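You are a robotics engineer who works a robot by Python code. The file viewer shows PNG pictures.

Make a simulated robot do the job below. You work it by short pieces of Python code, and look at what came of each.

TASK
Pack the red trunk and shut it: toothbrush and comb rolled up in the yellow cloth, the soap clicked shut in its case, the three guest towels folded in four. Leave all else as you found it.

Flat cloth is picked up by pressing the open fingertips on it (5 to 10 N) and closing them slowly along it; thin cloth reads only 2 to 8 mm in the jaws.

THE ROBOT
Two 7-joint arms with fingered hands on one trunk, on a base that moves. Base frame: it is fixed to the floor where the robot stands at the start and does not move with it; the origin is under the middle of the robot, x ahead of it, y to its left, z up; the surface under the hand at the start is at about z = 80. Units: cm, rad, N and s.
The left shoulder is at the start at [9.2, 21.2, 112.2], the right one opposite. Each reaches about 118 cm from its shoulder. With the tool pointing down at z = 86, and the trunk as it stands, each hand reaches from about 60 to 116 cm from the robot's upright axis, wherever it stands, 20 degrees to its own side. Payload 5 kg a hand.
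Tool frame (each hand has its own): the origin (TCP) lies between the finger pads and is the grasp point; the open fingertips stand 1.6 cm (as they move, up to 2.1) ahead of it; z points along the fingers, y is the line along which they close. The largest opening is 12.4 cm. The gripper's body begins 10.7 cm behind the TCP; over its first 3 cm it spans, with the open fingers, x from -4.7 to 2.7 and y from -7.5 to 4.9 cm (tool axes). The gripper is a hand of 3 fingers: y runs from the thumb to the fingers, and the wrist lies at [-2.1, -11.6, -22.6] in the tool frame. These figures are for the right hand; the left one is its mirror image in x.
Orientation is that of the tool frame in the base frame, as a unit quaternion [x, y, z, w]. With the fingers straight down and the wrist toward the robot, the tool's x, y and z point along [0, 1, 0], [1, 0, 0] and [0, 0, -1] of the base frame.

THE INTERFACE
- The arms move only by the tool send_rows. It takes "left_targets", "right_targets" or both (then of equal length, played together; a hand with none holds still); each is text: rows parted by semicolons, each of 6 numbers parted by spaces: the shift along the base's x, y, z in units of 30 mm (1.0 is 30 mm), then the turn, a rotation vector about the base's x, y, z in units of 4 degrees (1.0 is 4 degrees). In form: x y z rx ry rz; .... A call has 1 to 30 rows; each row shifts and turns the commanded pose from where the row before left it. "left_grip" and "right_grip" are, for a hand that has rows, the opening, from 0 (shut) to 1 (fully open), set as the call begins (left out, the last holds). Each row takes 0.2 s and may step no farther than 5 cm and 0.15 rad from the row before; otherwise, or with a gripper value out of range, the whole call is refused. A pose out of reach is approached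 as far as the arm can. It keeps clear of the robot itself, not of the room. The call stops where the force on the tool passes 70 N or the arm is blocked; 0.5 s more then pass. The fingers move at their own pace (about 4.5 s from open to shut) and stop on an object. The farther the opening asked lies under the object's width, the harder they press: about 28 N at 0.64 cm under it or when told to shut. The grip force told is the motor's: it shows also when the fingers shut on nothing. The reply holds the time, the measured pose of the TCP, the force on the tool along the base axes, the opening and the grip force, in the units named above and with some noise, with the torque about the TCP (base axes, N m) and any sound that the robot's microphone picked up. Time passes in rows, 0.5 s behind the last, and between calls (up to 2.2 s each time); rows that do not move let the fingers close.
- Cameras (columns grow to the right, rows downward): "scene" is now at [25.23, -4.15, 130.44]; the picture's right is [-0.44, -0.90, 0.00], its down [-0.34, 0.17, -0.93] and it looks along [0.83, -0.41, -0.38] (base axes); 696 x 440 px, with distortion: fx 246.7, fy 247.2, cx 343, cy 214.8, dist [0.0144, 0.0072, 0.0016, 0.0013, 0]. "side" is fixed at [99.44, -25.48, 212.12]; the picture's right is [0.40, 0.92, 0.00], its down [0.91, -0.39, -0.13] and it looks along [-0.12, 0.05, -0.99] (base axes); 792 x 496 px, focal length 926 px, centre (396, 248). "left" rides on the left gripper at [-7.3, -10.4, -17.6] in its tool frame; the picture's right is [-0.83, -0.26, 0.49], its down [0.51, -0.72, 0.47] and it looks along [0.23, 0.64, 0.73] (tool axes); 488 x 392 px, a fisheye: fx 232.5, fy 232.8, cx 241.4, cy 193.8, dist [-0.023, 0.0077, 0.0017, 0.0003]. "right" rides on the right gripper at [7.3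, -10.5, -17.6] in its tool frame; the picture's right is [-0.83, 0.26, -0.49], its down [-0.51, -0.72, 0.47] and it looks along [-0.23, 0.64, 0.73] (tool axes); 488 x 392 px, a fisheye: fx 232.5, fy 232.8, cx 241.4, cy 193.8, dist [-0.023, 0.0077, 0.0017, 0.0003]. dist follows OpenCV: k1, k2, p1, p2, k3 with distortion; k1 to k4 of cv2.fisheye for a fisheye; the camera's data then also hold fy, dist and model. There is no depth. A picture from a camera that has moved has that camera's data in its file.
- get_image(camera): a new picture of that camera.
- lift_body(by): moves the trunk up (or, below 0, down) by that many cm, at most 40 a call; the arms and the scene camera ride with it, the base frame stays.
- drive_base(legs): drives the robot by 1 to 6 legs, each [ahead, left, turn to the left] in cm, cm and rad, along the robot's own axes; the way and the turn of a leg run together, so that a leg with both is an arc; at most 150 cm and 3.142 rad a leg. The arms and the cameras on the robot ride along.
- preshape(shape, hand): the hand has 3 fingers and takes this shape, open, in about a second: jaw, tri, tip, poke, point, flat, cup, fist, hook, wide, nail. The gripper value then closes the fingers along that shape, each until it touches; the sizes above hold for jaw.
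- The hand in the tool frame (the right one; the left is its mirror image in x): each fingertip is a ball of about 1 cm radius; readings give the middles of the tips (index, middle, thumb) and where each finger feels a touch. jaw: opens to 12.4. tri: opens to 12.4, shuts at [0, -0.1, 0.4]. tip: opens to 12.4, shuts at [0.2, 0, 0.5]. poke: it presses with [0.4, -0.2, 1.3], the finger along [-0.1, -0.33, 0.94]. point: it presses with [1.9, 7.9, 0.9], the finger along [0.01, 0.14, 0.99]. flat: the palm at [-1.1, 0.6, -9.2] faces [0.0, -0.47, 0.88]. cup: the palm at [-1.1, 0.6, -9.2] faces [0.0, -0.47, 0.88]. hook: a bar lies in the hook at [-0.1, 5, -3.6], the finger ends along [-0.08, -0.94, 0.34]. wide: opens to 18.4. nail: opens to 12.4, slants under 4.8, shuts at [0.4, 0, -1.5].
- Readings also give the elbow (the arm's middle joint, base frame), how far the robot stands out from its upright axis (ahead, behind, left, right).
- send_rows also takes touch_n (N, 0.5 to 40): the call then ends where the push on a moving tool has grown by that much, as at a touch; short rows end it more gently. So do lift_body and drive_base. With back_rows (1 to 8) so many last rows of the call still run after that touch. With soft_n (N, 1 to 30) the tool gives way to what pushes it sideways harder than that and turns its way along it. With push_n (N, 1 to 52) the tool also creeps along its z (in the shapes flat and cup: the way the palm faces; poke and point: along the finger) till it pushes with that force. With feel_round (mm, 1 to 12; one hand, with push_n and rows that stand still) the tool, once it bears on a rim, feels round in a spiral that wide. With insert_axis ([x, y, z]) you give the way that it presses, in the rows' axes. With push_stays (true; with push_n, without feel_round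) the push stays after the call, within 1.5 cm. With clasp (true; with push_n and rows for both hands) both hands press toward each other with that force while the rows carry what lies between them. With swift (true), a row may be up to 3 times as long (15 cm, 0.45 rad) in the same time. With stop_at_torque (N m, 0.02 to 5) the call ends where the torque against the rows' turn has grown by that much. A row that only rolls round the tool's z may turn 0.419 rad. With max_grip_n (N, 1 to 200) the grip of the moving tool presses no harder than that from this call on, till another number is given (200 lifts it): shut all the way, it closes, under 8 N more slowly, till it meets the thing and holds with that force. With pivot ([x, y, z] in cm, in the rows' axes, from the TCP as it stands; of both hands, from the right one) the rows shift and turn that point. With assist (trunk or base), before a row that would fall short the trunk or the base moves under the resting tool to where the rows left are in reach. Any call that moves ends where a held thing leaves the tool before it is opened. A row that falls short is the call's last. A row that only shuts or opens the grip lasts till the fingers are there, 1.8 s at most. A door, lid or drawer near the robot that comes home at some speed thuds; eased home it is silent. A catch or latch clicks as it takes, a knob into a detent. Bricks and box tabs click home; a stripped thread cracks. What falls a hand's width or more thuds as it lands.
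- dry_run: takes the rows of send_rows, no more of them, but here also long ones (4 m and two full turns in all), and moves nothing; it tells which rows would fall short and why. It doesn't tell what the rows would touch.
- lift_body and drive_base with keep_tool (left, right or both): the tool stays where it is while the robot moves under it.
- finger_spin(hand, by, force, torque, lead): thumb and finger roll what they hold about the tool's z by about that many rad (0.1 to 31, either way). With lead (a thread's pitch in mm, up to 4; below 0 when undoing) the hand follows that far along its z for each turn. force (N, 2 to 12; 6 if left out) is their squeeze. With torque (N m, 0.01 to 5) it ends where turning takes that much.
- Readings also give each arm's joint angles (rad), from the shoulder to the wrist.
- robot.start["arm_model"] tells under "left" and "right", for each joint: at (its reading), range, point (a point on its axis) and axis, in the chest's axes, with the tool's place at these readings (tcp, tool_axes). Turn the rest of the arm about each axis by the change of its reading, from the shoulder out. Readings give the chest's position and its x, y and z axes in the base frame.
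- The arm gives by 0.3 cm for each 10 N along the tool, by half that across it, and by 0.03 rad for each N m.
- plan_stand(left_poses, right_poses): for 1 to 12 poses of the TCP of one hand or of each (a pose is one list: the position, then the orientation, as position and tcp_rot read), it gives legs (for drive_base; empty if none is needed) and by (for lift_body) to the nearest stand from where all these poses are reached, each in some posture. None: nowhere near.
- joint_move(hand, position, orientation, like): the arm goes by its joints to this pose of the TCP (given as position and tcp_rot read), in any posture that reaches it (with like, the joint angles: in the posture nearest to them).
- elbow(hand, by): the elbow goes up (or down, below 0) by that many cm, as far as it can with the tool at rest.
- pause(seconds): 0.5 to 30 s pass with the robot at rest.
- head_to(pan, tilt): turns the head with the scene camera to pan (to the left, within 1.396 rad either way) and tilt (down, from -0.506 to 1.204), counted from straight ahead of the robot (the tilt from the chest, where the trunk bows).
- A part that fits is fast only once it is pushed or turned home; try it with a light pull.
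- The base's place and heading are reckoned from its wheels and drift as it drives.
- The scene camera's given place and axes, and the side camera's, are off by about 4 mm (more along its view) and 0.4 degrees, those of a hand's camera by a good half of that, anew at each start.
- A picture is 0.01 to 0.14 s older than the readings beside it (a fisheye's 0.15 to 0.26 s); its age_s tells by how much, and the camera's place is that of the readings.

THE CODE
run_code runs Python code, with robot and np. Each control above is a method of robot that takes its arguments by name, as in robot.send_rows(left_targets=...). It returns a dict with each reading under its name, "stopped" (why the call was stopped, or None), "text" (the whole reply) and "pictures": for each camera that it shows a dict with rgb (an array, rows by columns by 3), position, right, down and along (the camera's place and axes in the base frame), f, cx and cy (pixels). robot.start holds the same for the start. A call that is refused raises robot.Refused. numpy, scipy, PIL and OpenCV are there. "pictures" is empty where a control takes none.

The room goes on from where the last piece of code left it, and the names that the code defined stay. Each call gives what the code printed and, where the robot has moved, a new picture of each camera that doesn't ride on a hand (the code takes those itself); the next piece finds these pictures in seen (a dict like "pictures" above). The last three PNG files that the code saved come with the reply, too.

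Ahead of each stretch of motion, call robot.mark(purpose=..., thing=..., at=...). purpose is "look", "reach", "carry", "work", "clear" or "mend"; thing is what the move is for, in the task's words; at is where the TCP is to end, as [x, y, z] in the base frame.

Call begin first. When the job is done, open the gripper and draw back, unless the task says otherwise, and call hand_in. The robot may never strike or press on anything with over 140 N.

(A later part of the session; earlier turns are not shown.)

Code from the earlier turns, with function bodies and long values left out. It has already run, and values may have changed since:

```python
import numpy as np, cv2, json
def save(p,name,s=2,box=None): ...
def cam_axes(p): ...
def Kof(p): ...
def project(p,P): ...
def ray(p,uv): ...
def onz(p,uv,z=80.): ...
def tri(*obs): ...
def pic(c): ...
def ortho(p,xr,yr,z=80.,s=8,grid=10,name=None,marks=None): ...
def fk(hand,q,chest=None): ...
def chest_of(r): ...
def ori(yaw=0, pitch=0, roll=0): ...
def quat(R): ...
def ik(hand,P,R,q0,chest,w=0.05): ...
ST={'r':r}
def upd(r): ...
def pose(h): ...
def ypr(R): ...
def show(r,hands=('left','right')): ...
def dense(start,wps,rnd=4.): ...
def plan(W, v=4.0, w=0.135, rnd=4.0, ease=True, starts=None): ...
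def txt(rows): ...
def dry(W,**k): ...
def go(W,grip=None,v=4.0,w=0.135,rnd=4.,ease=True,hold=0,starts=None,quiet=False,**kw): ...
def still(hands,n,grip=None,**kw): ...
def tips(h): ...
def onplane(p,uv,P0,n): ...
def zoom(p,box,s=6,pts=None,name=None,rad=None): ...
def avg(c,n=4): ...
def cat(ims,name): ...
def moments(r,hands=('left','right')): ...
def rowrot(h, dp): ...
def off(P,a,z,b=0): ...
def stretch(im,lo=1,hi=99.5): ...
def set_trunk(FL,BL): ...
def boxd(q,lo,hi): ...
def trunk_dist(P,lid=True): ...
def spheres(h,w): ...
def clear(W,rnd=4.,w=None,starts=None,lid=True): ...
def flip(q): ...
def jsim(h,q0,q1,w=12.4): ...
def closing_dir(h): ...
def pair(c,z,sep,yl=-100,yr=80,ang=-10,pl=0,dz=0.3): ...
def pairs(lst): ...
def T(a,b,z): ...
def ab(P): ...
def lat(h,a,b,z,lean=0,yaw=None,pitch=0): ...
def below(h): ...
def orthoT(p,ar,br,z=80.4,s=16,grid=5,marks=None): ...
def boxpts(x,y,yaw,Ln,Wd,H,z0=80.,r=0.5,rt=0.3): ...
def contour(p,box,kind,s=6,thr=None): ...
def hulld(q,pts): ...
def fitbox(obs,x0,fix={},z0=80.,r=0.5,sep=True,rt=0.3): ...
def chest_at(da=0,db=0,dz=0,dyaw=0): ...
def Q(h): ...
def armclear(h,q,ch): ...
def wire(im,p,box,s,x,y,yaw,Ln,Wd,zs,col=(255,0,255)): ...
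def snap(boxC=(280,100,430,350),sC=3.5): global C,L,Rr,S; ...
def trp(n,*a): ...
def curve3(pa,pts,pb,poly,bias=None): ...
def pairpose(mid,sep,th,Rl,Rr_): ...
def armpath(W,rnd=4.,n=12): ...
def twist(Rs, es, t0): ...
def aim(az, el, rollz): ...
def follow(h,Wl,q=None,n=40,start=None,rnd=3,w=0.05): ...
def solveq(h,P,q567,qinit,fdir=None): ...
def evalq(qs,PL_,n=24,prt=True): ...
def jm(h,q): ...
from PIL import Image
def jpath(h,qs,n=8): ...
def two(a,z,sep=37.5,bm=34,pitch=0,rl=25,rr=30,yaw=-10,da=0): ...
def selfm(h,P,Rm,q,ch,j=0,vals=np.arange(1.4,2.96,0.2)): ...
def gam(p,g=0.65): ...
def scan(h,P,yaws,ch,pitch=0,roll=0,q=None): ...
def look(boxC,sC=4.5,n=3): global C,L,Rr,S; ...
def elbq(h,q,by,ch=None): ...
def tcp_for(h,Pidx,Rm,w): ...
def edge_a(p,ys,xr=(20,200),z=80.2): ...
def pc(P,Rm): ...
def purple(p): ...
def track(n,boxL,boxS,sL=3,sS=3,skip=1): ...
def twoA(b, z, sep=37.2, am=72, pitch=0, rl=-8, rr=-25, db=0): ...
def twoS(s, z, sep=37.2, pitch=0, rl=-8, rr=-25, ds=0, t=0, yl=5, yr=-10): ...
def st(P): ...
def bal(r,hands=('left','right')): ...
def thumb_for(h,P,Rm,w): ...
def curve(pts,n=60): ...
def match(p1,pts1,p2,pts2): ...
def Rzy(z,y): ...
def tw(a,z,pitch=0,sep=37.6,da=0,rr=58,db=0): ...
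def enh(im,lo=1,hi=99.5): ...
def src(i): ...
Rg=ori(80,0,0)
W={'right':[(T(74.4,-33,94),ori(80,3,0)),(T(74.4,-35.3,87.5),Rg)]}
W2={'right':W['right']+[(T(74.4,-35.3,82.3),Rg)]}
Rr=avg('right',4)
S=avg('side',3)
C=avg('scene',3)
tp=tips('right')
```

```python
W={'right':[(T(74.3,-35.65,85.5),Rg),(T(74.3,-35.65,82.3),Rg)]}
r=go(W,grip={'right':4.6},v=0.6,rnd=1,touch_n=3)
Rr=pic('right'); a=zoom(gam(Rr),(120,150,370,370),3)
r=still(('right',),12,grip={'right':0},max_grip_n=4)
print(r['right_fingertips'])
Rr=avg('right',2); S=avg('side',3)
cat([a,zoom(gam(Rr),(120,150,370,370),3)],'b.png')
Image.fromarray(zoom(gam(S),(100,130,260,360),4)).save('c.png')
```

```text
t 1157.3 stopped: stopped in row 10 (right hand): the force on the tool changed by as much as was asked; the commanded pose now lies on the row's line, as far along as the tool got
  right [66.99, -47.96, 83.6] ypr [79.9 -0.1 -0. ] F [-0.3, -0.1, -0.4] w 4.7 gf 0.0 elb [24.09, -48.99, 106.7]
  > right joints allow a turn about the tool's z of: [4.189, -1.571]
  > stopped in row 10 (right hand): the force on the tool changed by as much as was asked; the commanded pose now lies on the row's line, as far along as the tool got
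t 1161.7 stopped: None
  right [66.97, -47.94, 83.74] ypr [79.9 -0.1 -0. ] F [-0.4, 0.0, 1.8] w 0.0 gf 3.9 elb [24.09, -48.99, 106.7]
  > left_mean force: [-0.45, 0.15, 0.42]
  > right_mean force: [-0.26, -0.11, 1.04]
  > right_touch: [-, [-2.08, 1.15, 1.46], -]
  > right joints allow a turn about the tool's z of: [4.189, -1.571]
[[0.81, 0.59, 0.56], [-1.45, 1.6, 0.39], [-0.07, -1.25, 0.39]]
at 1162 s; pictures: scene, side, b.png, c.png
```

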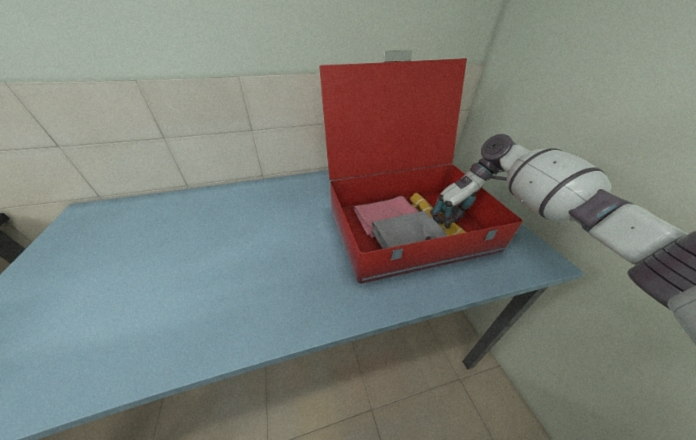

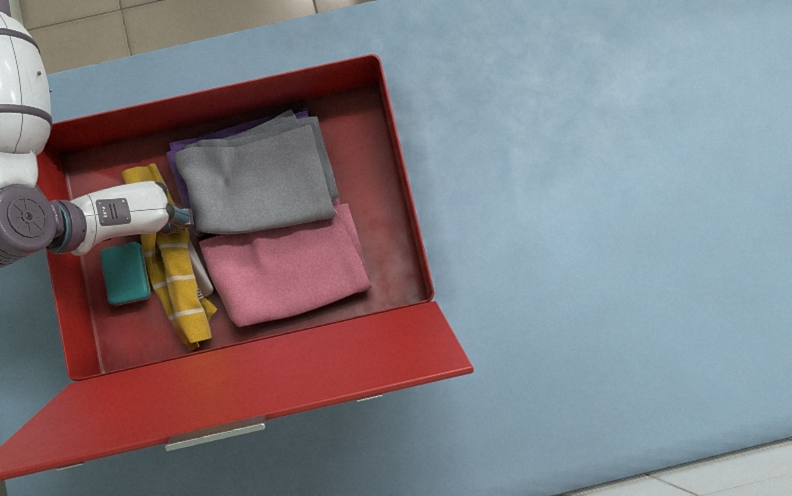

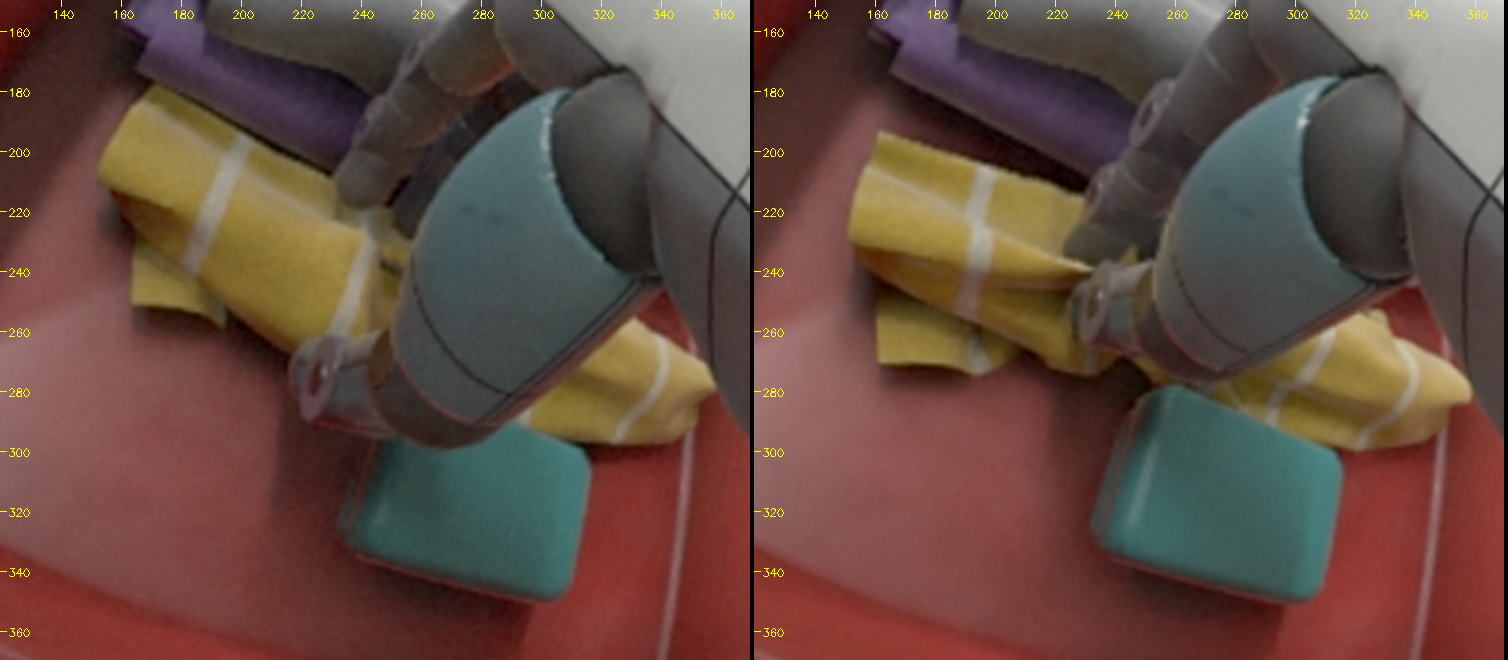

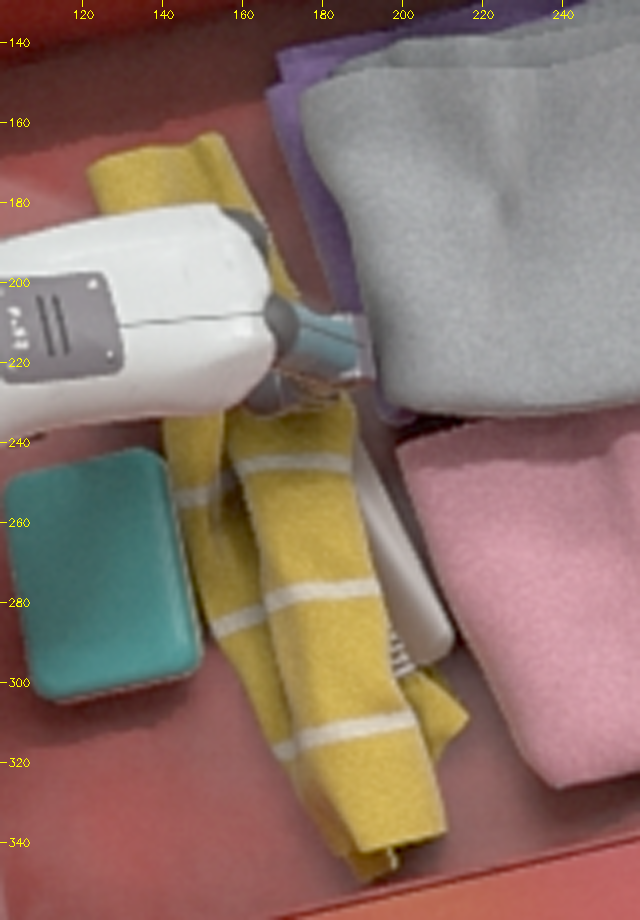

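```python
robot.mark(purpose='mend',thing='yellow cloth roll',at=T(74.3,-35.3,89).tolist())
r=go({'right':[(T(74.3,-35.3,89),Rg)]},v=0.7,hold=1)
Rr=avg('right',3); S=avg('side',3); C=avg('scene',4)
cat([zoom(gam(Rr),(110,150,380,380),3.4),zoom(gam(C),(400,180,480,250),11)],'b.png')
Image.fromarray(zoom(gam(S),(90,120,250,360),4)).save('c.png')
```

```text
t 1164.5 stopped: None
  right [67.07, -47.75, 88.93] ypr [79.9 -0.2 -0. ] F [-0.1, -0.2, -1.1] w 0.0 gf 3.7 elb [24.09, -49.5, 108.2]
  > right joints allow a turn about the tool's z of: [4.189, -1.571]
at 1165 s; pictures: scene, side, b.png, c.png
```

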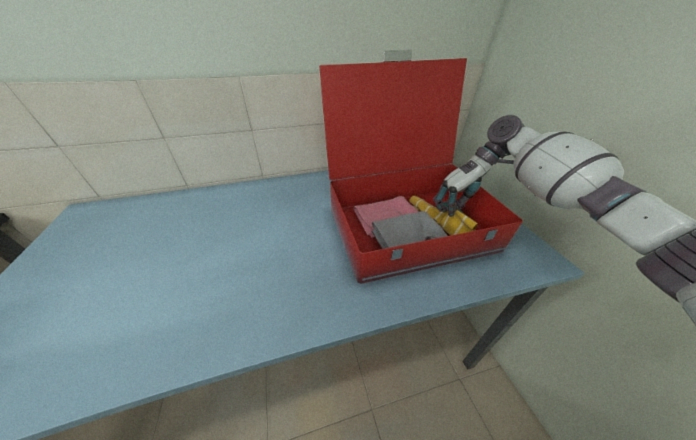

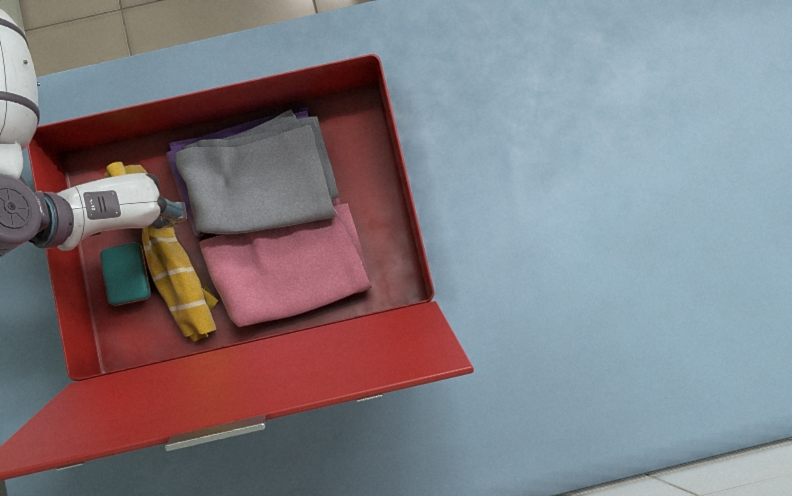

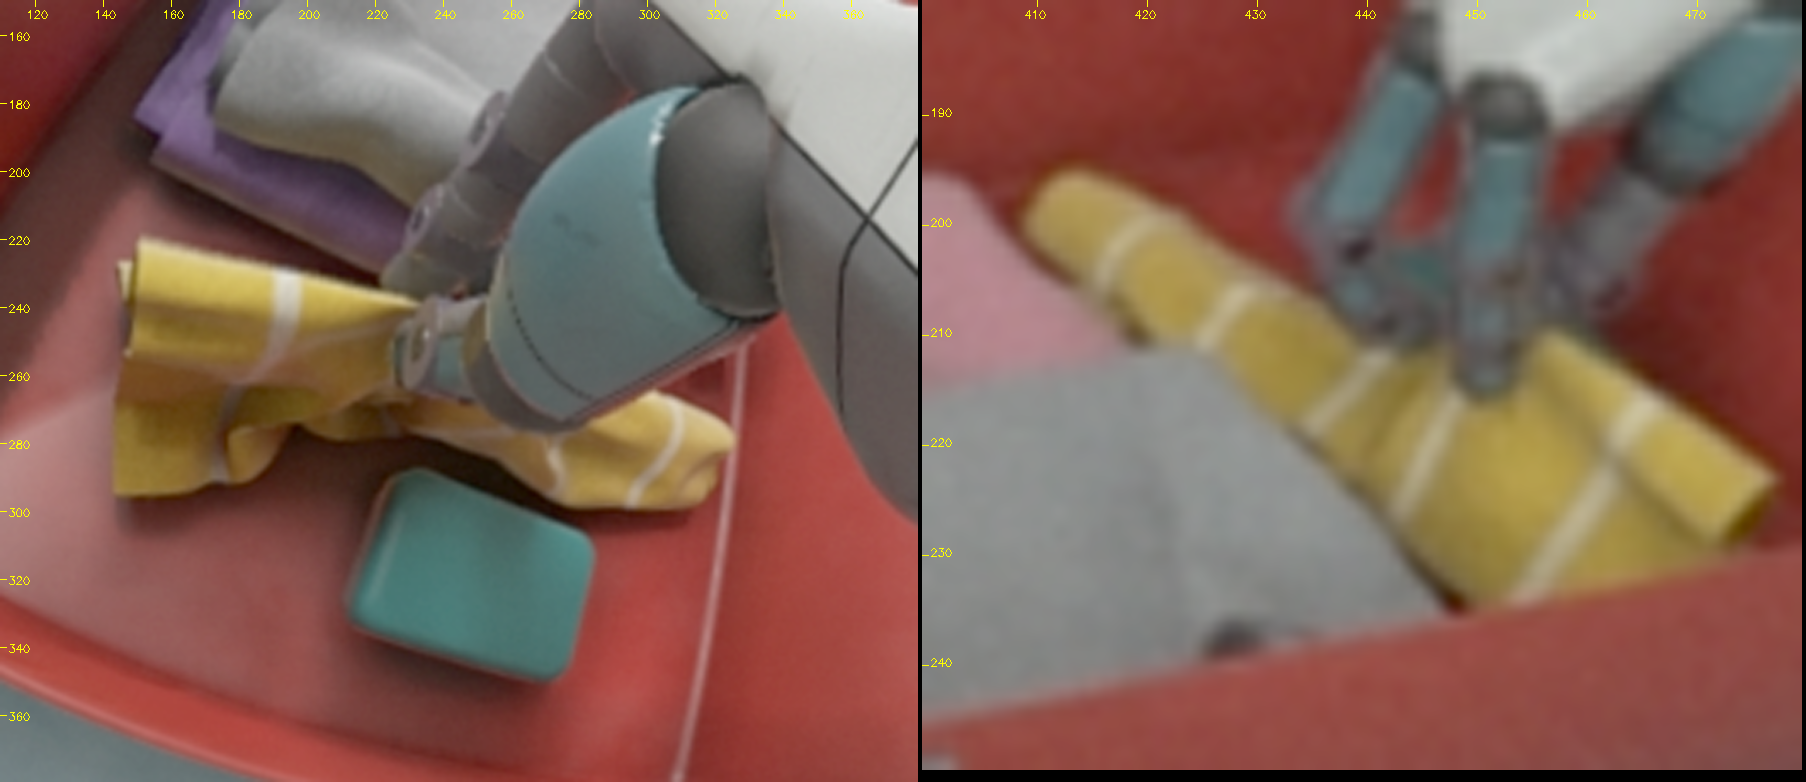

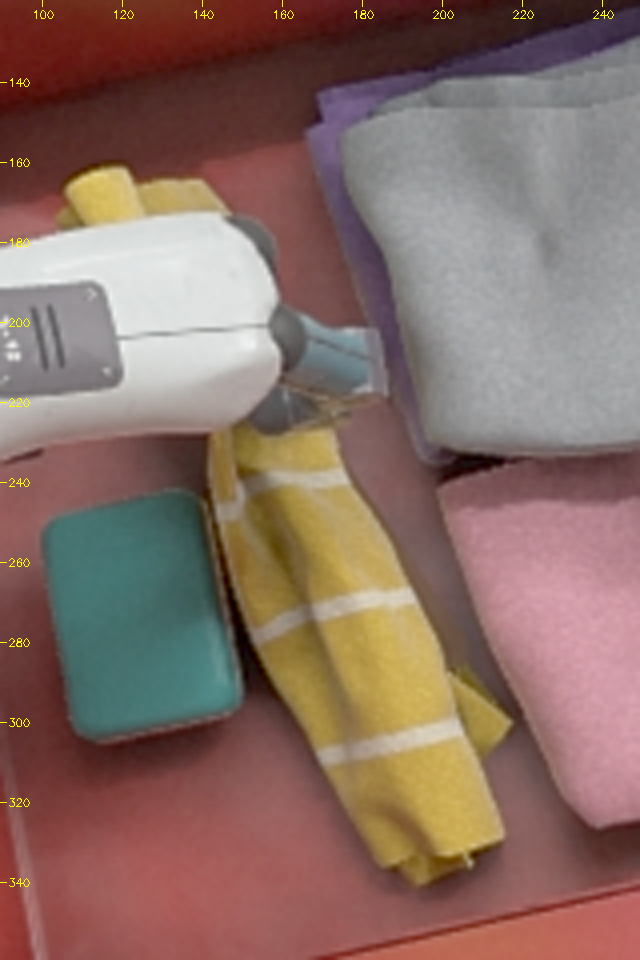

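```python
robot.mark(purpose='mend',thing='yellow cloth roll',at=T(75,-35,95).tolist())
r=go({'right':[(T(75,-35,95),Rg)]},grip={'right':0},max_grip_n=12,v=0.7,hold=2)
Rr=avg('right',3); S=avg('side',3); C=avg('scene',4)
cat([zoom(gam(Rr),(100,170,380,392),3.4),zoom(gam(C),(400,170,490,250),10)],'b.png')
Image.fromarray(zoom(gam(S),(80,120,250,360),4)).save('c.png')
```

```text
t 1167.7 stopped: None
  right [67.84, -47.53, 95.05] ypr [79.9 -0.2 -0. ] F [0.0, -0.1, -1.1] w 0.0 gf 12.4 elb [25.3, -49.72, 110.3]
  > left_mean force: [-0.49, 0.24, 0.2]
  > right_mean force: [-0.11, -0.02, -1.27]
  > right joints allow a turn about the tool's z of: [4.189, -1.571]
at 1168 s; pictures: scene, side, b.png, c.png
```

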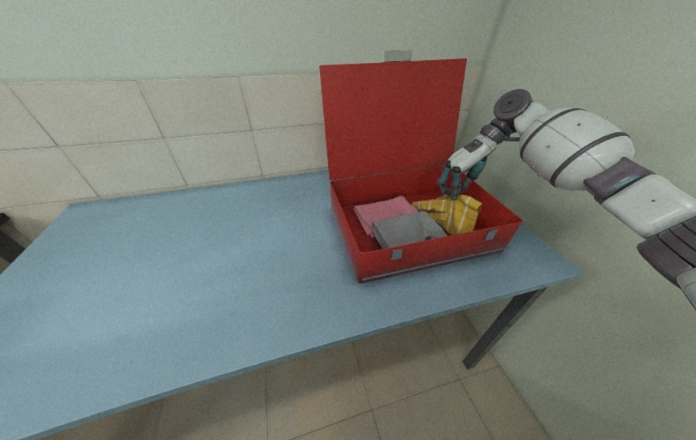

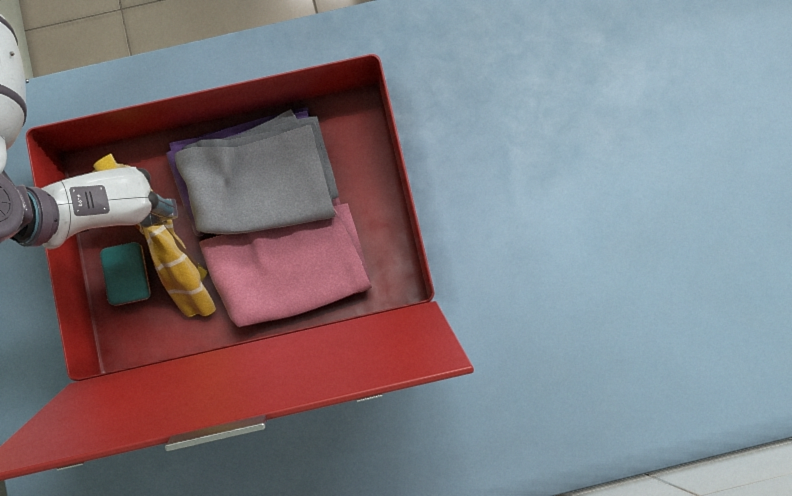

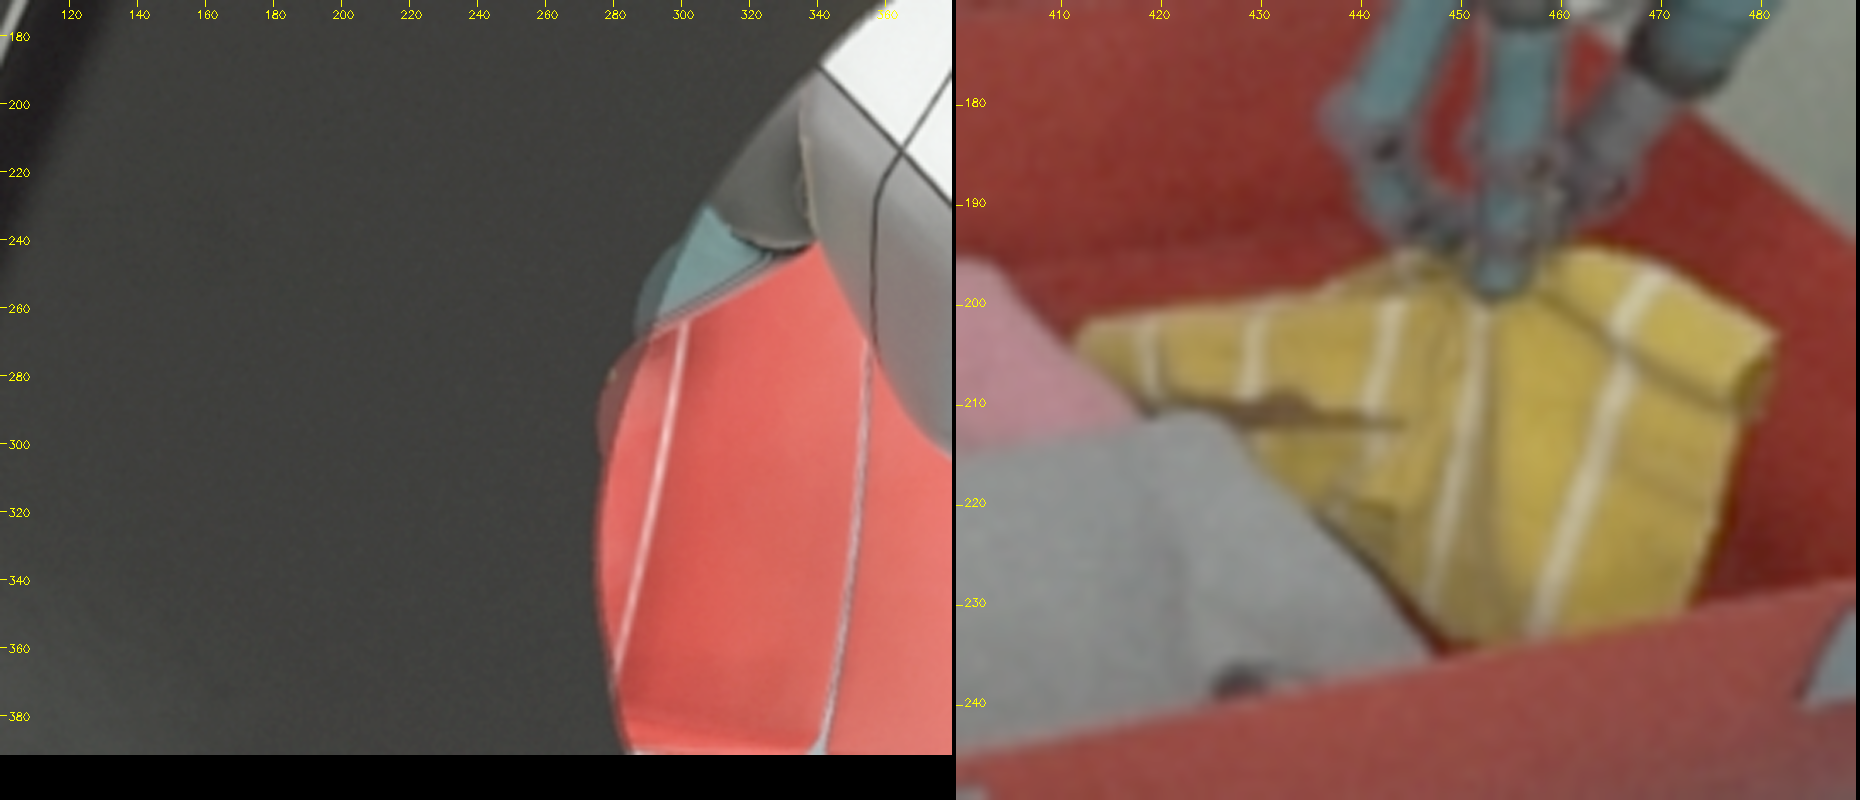

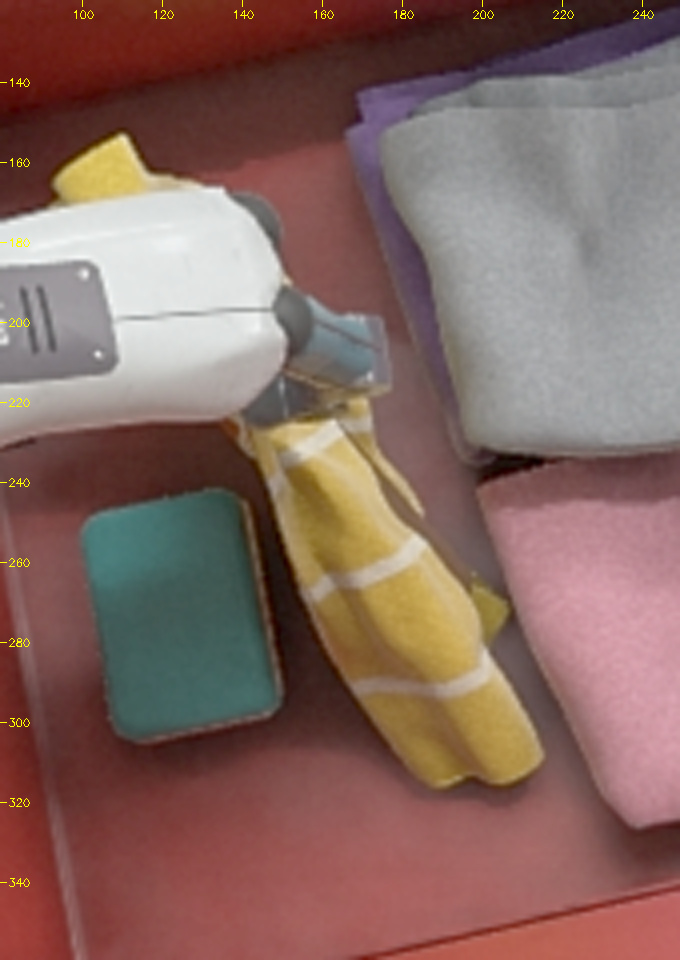

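```python
W={'right':[(T(75.5,-34.5,99),ori(68,10,0)),(T(76,-33.5,104),ori(55,10,0))]}
print(clear(W,w=0),armpath(W))
robot.mark(purpose='mend',thing='yellow cloth roll',at=T(76,-33.5,104).tolist())
r=go(W,v=0.9,w=0.06,hold=2); print(r['right_joint angles'])
Rr=avg('right',3); S=avg('side',3); C=avg('scene',5); L=avg('left',2)
cat([zoom(gam(Rr),(100,170,380,392),3.4),zoom(gam(C),(400,150,490,250),8)],'b.png')
Image.fromarray(zoom(gam(S),(80,120,250,360),4)).save('c.png')
```

```text
{'right': (9.1, 9, 0.0)} {'right': (14.7, np.float64(0.0), 0.0, [20.0, -52.0, 112.0], [1.4, 1.2, -0.6, 1.4, 2.0, -1.4, -1.0])}
t 1171.3 stopped: None
  right [68.94, -46.13, 103.99] ypr [55.1 10.2  0.3] F [-0.4, 0.0, -1.5] w 0.0 gf 12.4 elb [20.0, -52.0, 112.38]
  > left_mean force: [-0.6, 0.07, 0.22]
  > right_mean force: [-0.34, 0.1, -1.13]
  > right joints allow a turn about the tool's z of: [3.84, -1.92]
[1.388, 1.176, -0.572, 1.375, 1.96, -1.435, -1.011]
at 1172 s; pictures: scene, side, b.png, c.png
```

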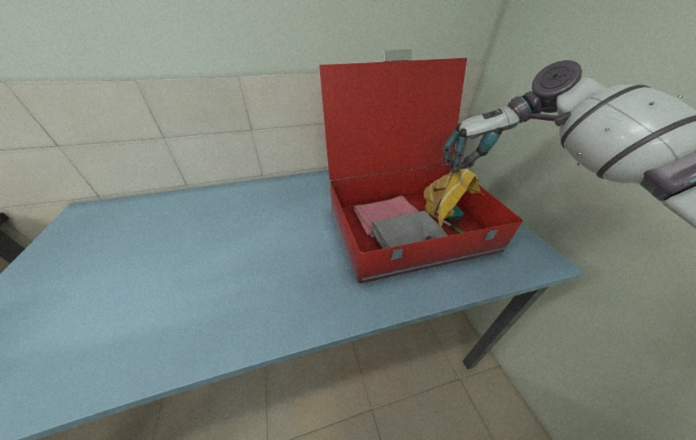

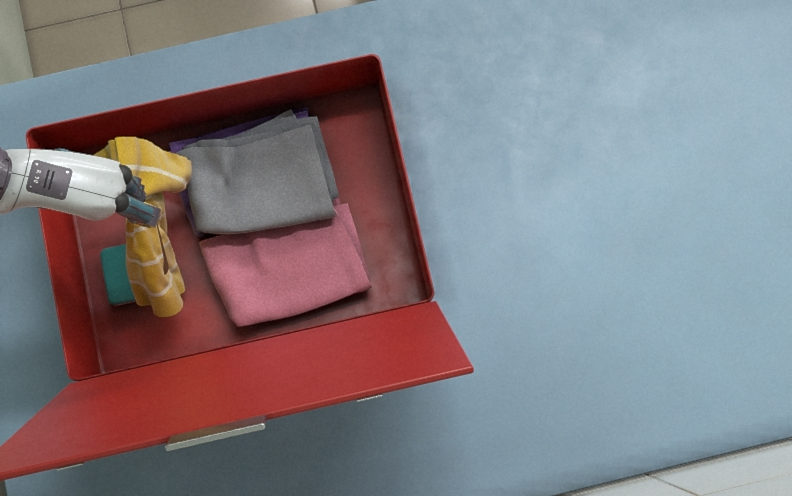

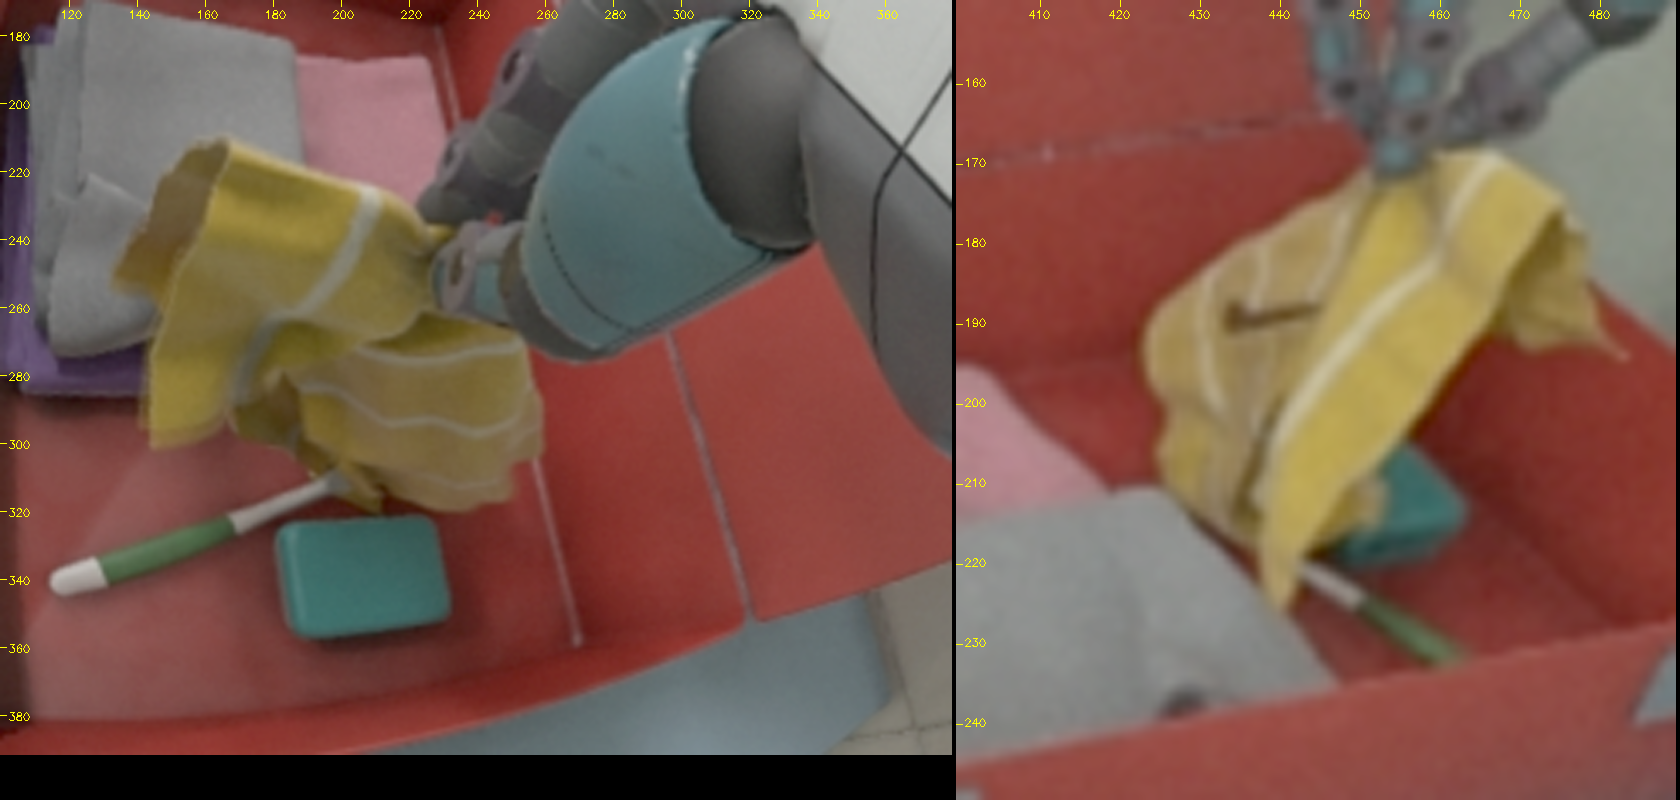

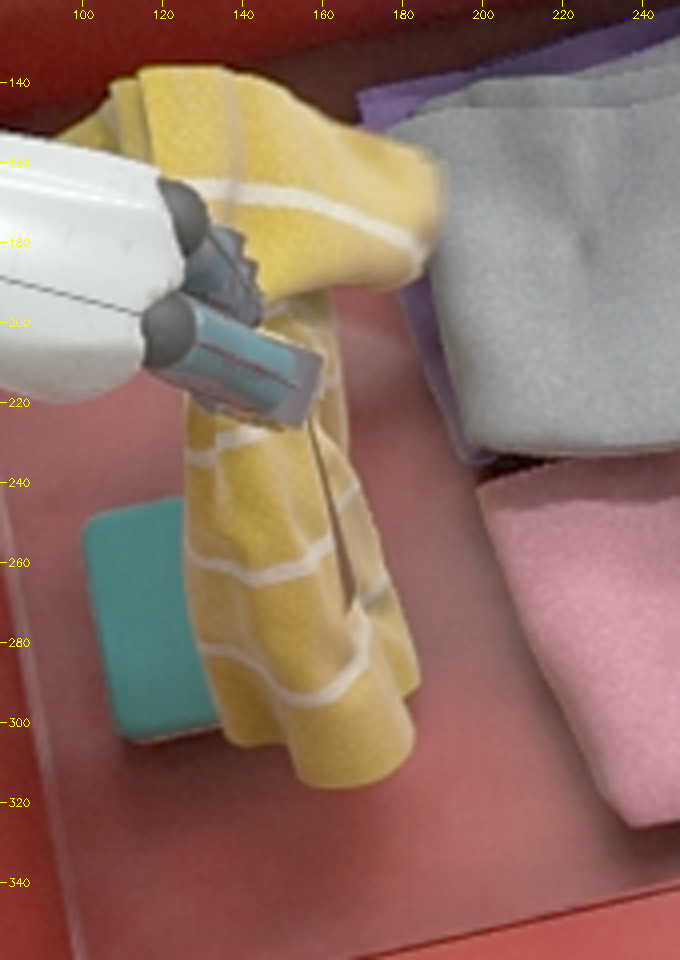

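```python
W={'right':[(T(75,-31,116),ori(40,10,0)),(T(73,-3,117),ori(12,6,0)),(T(72,20,113),ori(-10,4,0)),(T(72,23,105),ori(-10,4,0))]}
print(clear(W,w=0),armpath(W)); d=dry(W,v=2.2,rnd=7)
robot.mark(purpose='mend',thing='yellow cloth and comb',at=T(72,23,105).tolist())
if 'every row' in d['text']:
    r=go(W,v=2.2,w=0.08,rnd=7,hold=3); print(r['right_joint angles'])
    r=upd(robot.head_to(pan=0.1,tilt=0.65))
    Rr=avg('right',3); S=avg('side',3); C=avg('scene',4); L=avg('left',3)
    pc_=project(C,np.atleast_2d(T(72,23,95)))[0]; ps=project(S,np.atleast_2d(T(72,23,95)))[0]; pl=project(L,np.atleast_2d(T(72,23,95)))[0]; print(pc_,ps,pl)
    cat([zoom(gam(Rr),(100,170,380,392),3.4),zoom(gam(C),(pc_[0]-70,pc_[1]-65,pc_[0]+70,pc_[1]+65),6)],'b.png')
    cat([zoom(gam(S),(ps[0]-130,ps[1]-90,ps[0]+130,ps[1]+100),3.5),cv2.resize(gam(L)['rgb'],None,fx=1.7,fy=1.7)],'c.png')
```

```text
{'right': (15.5, 9, 0.0)} {'right': (11.7, np.float64(4.0), 0.0, [49.0, -29.0, 110.0], [1.7, 0.4, -1.1, 2.0, 0.7, -1.8, 1.3])}
34 rows: every row is in reach
right fingertips at the last pose, as now bent (base frame): [[75.7, 10.9, 104.4], [75.7, 8.5, 104.8], [74.0, 10.1, 104.6]]
t 1182.6 stopped: None
  right [74.87, 10.08, 104.96] ypr [-9.8  4.2 -0.1] F [-0.1, 0.2, -1.2] w 0.0 gf 11.8 elb [49.2, -30.51, 114.31]
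  > left_mean force: [-0.91, 0.08, 0.37]
  > right_mean force: [-0.06, 0.14, -0.95]
  > right joints allow a turn about the tool's z of: [2.094, -4.189]
[1.847, 0.459, -1.243, 2.0, 0.75, -1.765, 1.347]
[347.362 237.67 ] [571.763  84.908] [476.225  90.496]
at 1184 s; pictures: scene, side, b.png, c.png
```

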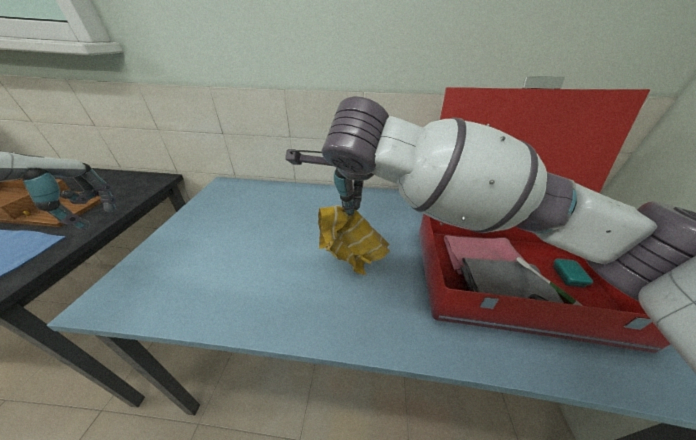

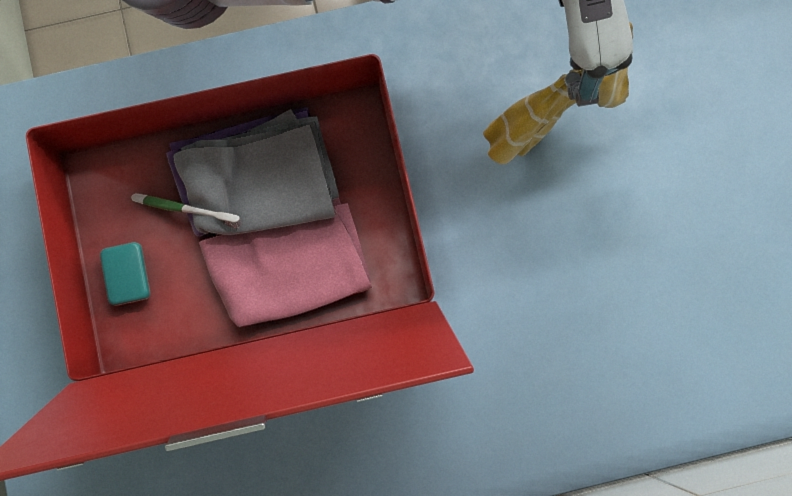

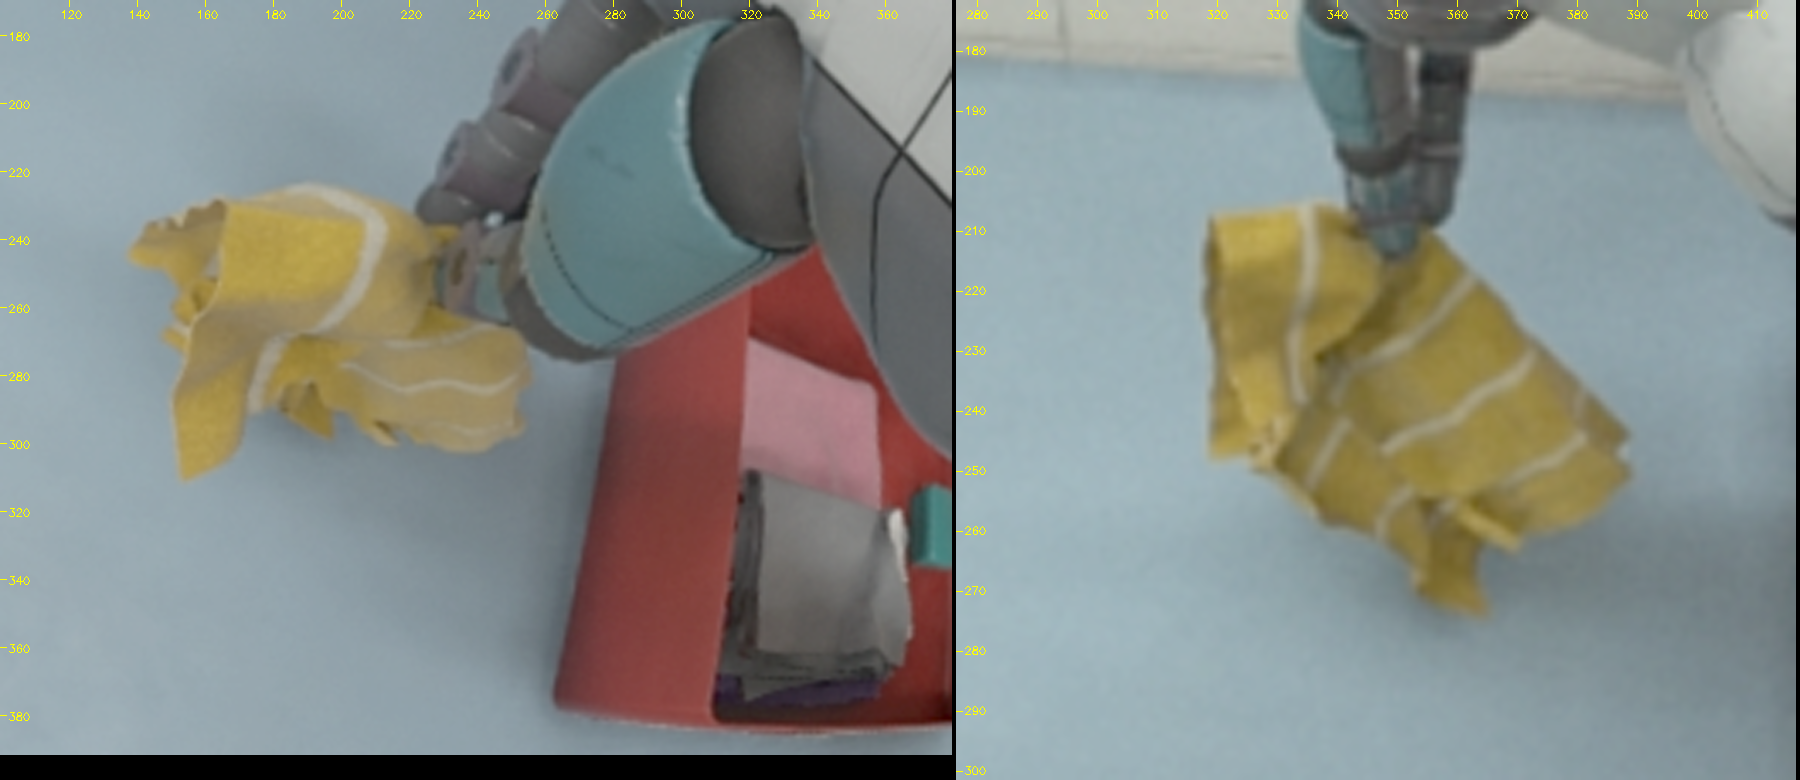

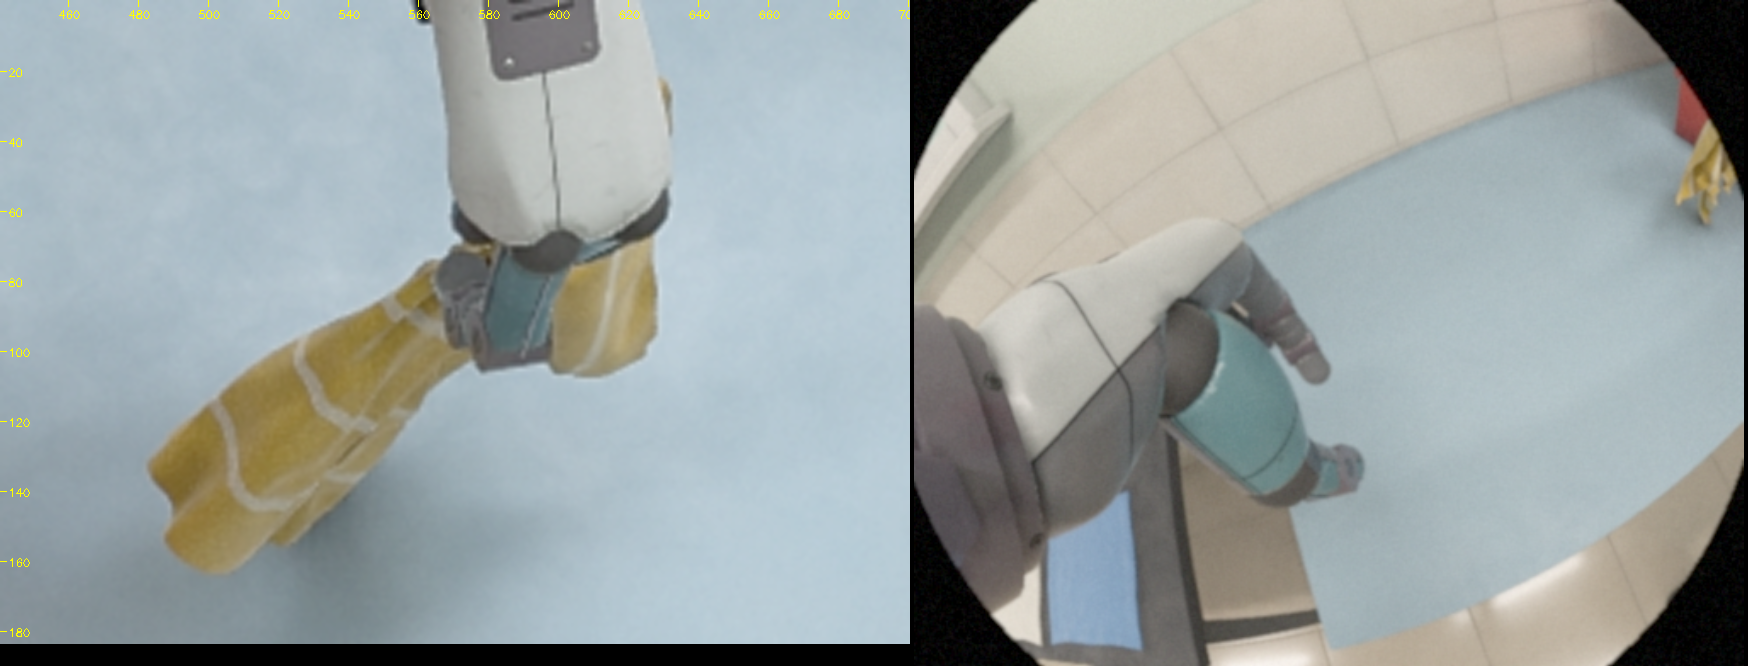

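```python
Rr=avg('right',6); S=avg('side',6); C=avg('scene',8); L=avg('left',6)
cat([enh(zoom(gam(Rr),(125,210,270,320),7)),enh(zoom(gam(C),(308,195,398,285),8.5))],'b.png')
cat([enh(zoom(gam(S),(470,50,640,175),6)),enh(zoom(gam(L),(440,60,488,145),9))],'c.png')
cat([zoom(gam(S),(110,100,350,260),4),zoom(gam(C),(440,225,600,320),5)],'a.png')
```

```text
at 1184 s; pictures: b.png, c.png, a.png
```

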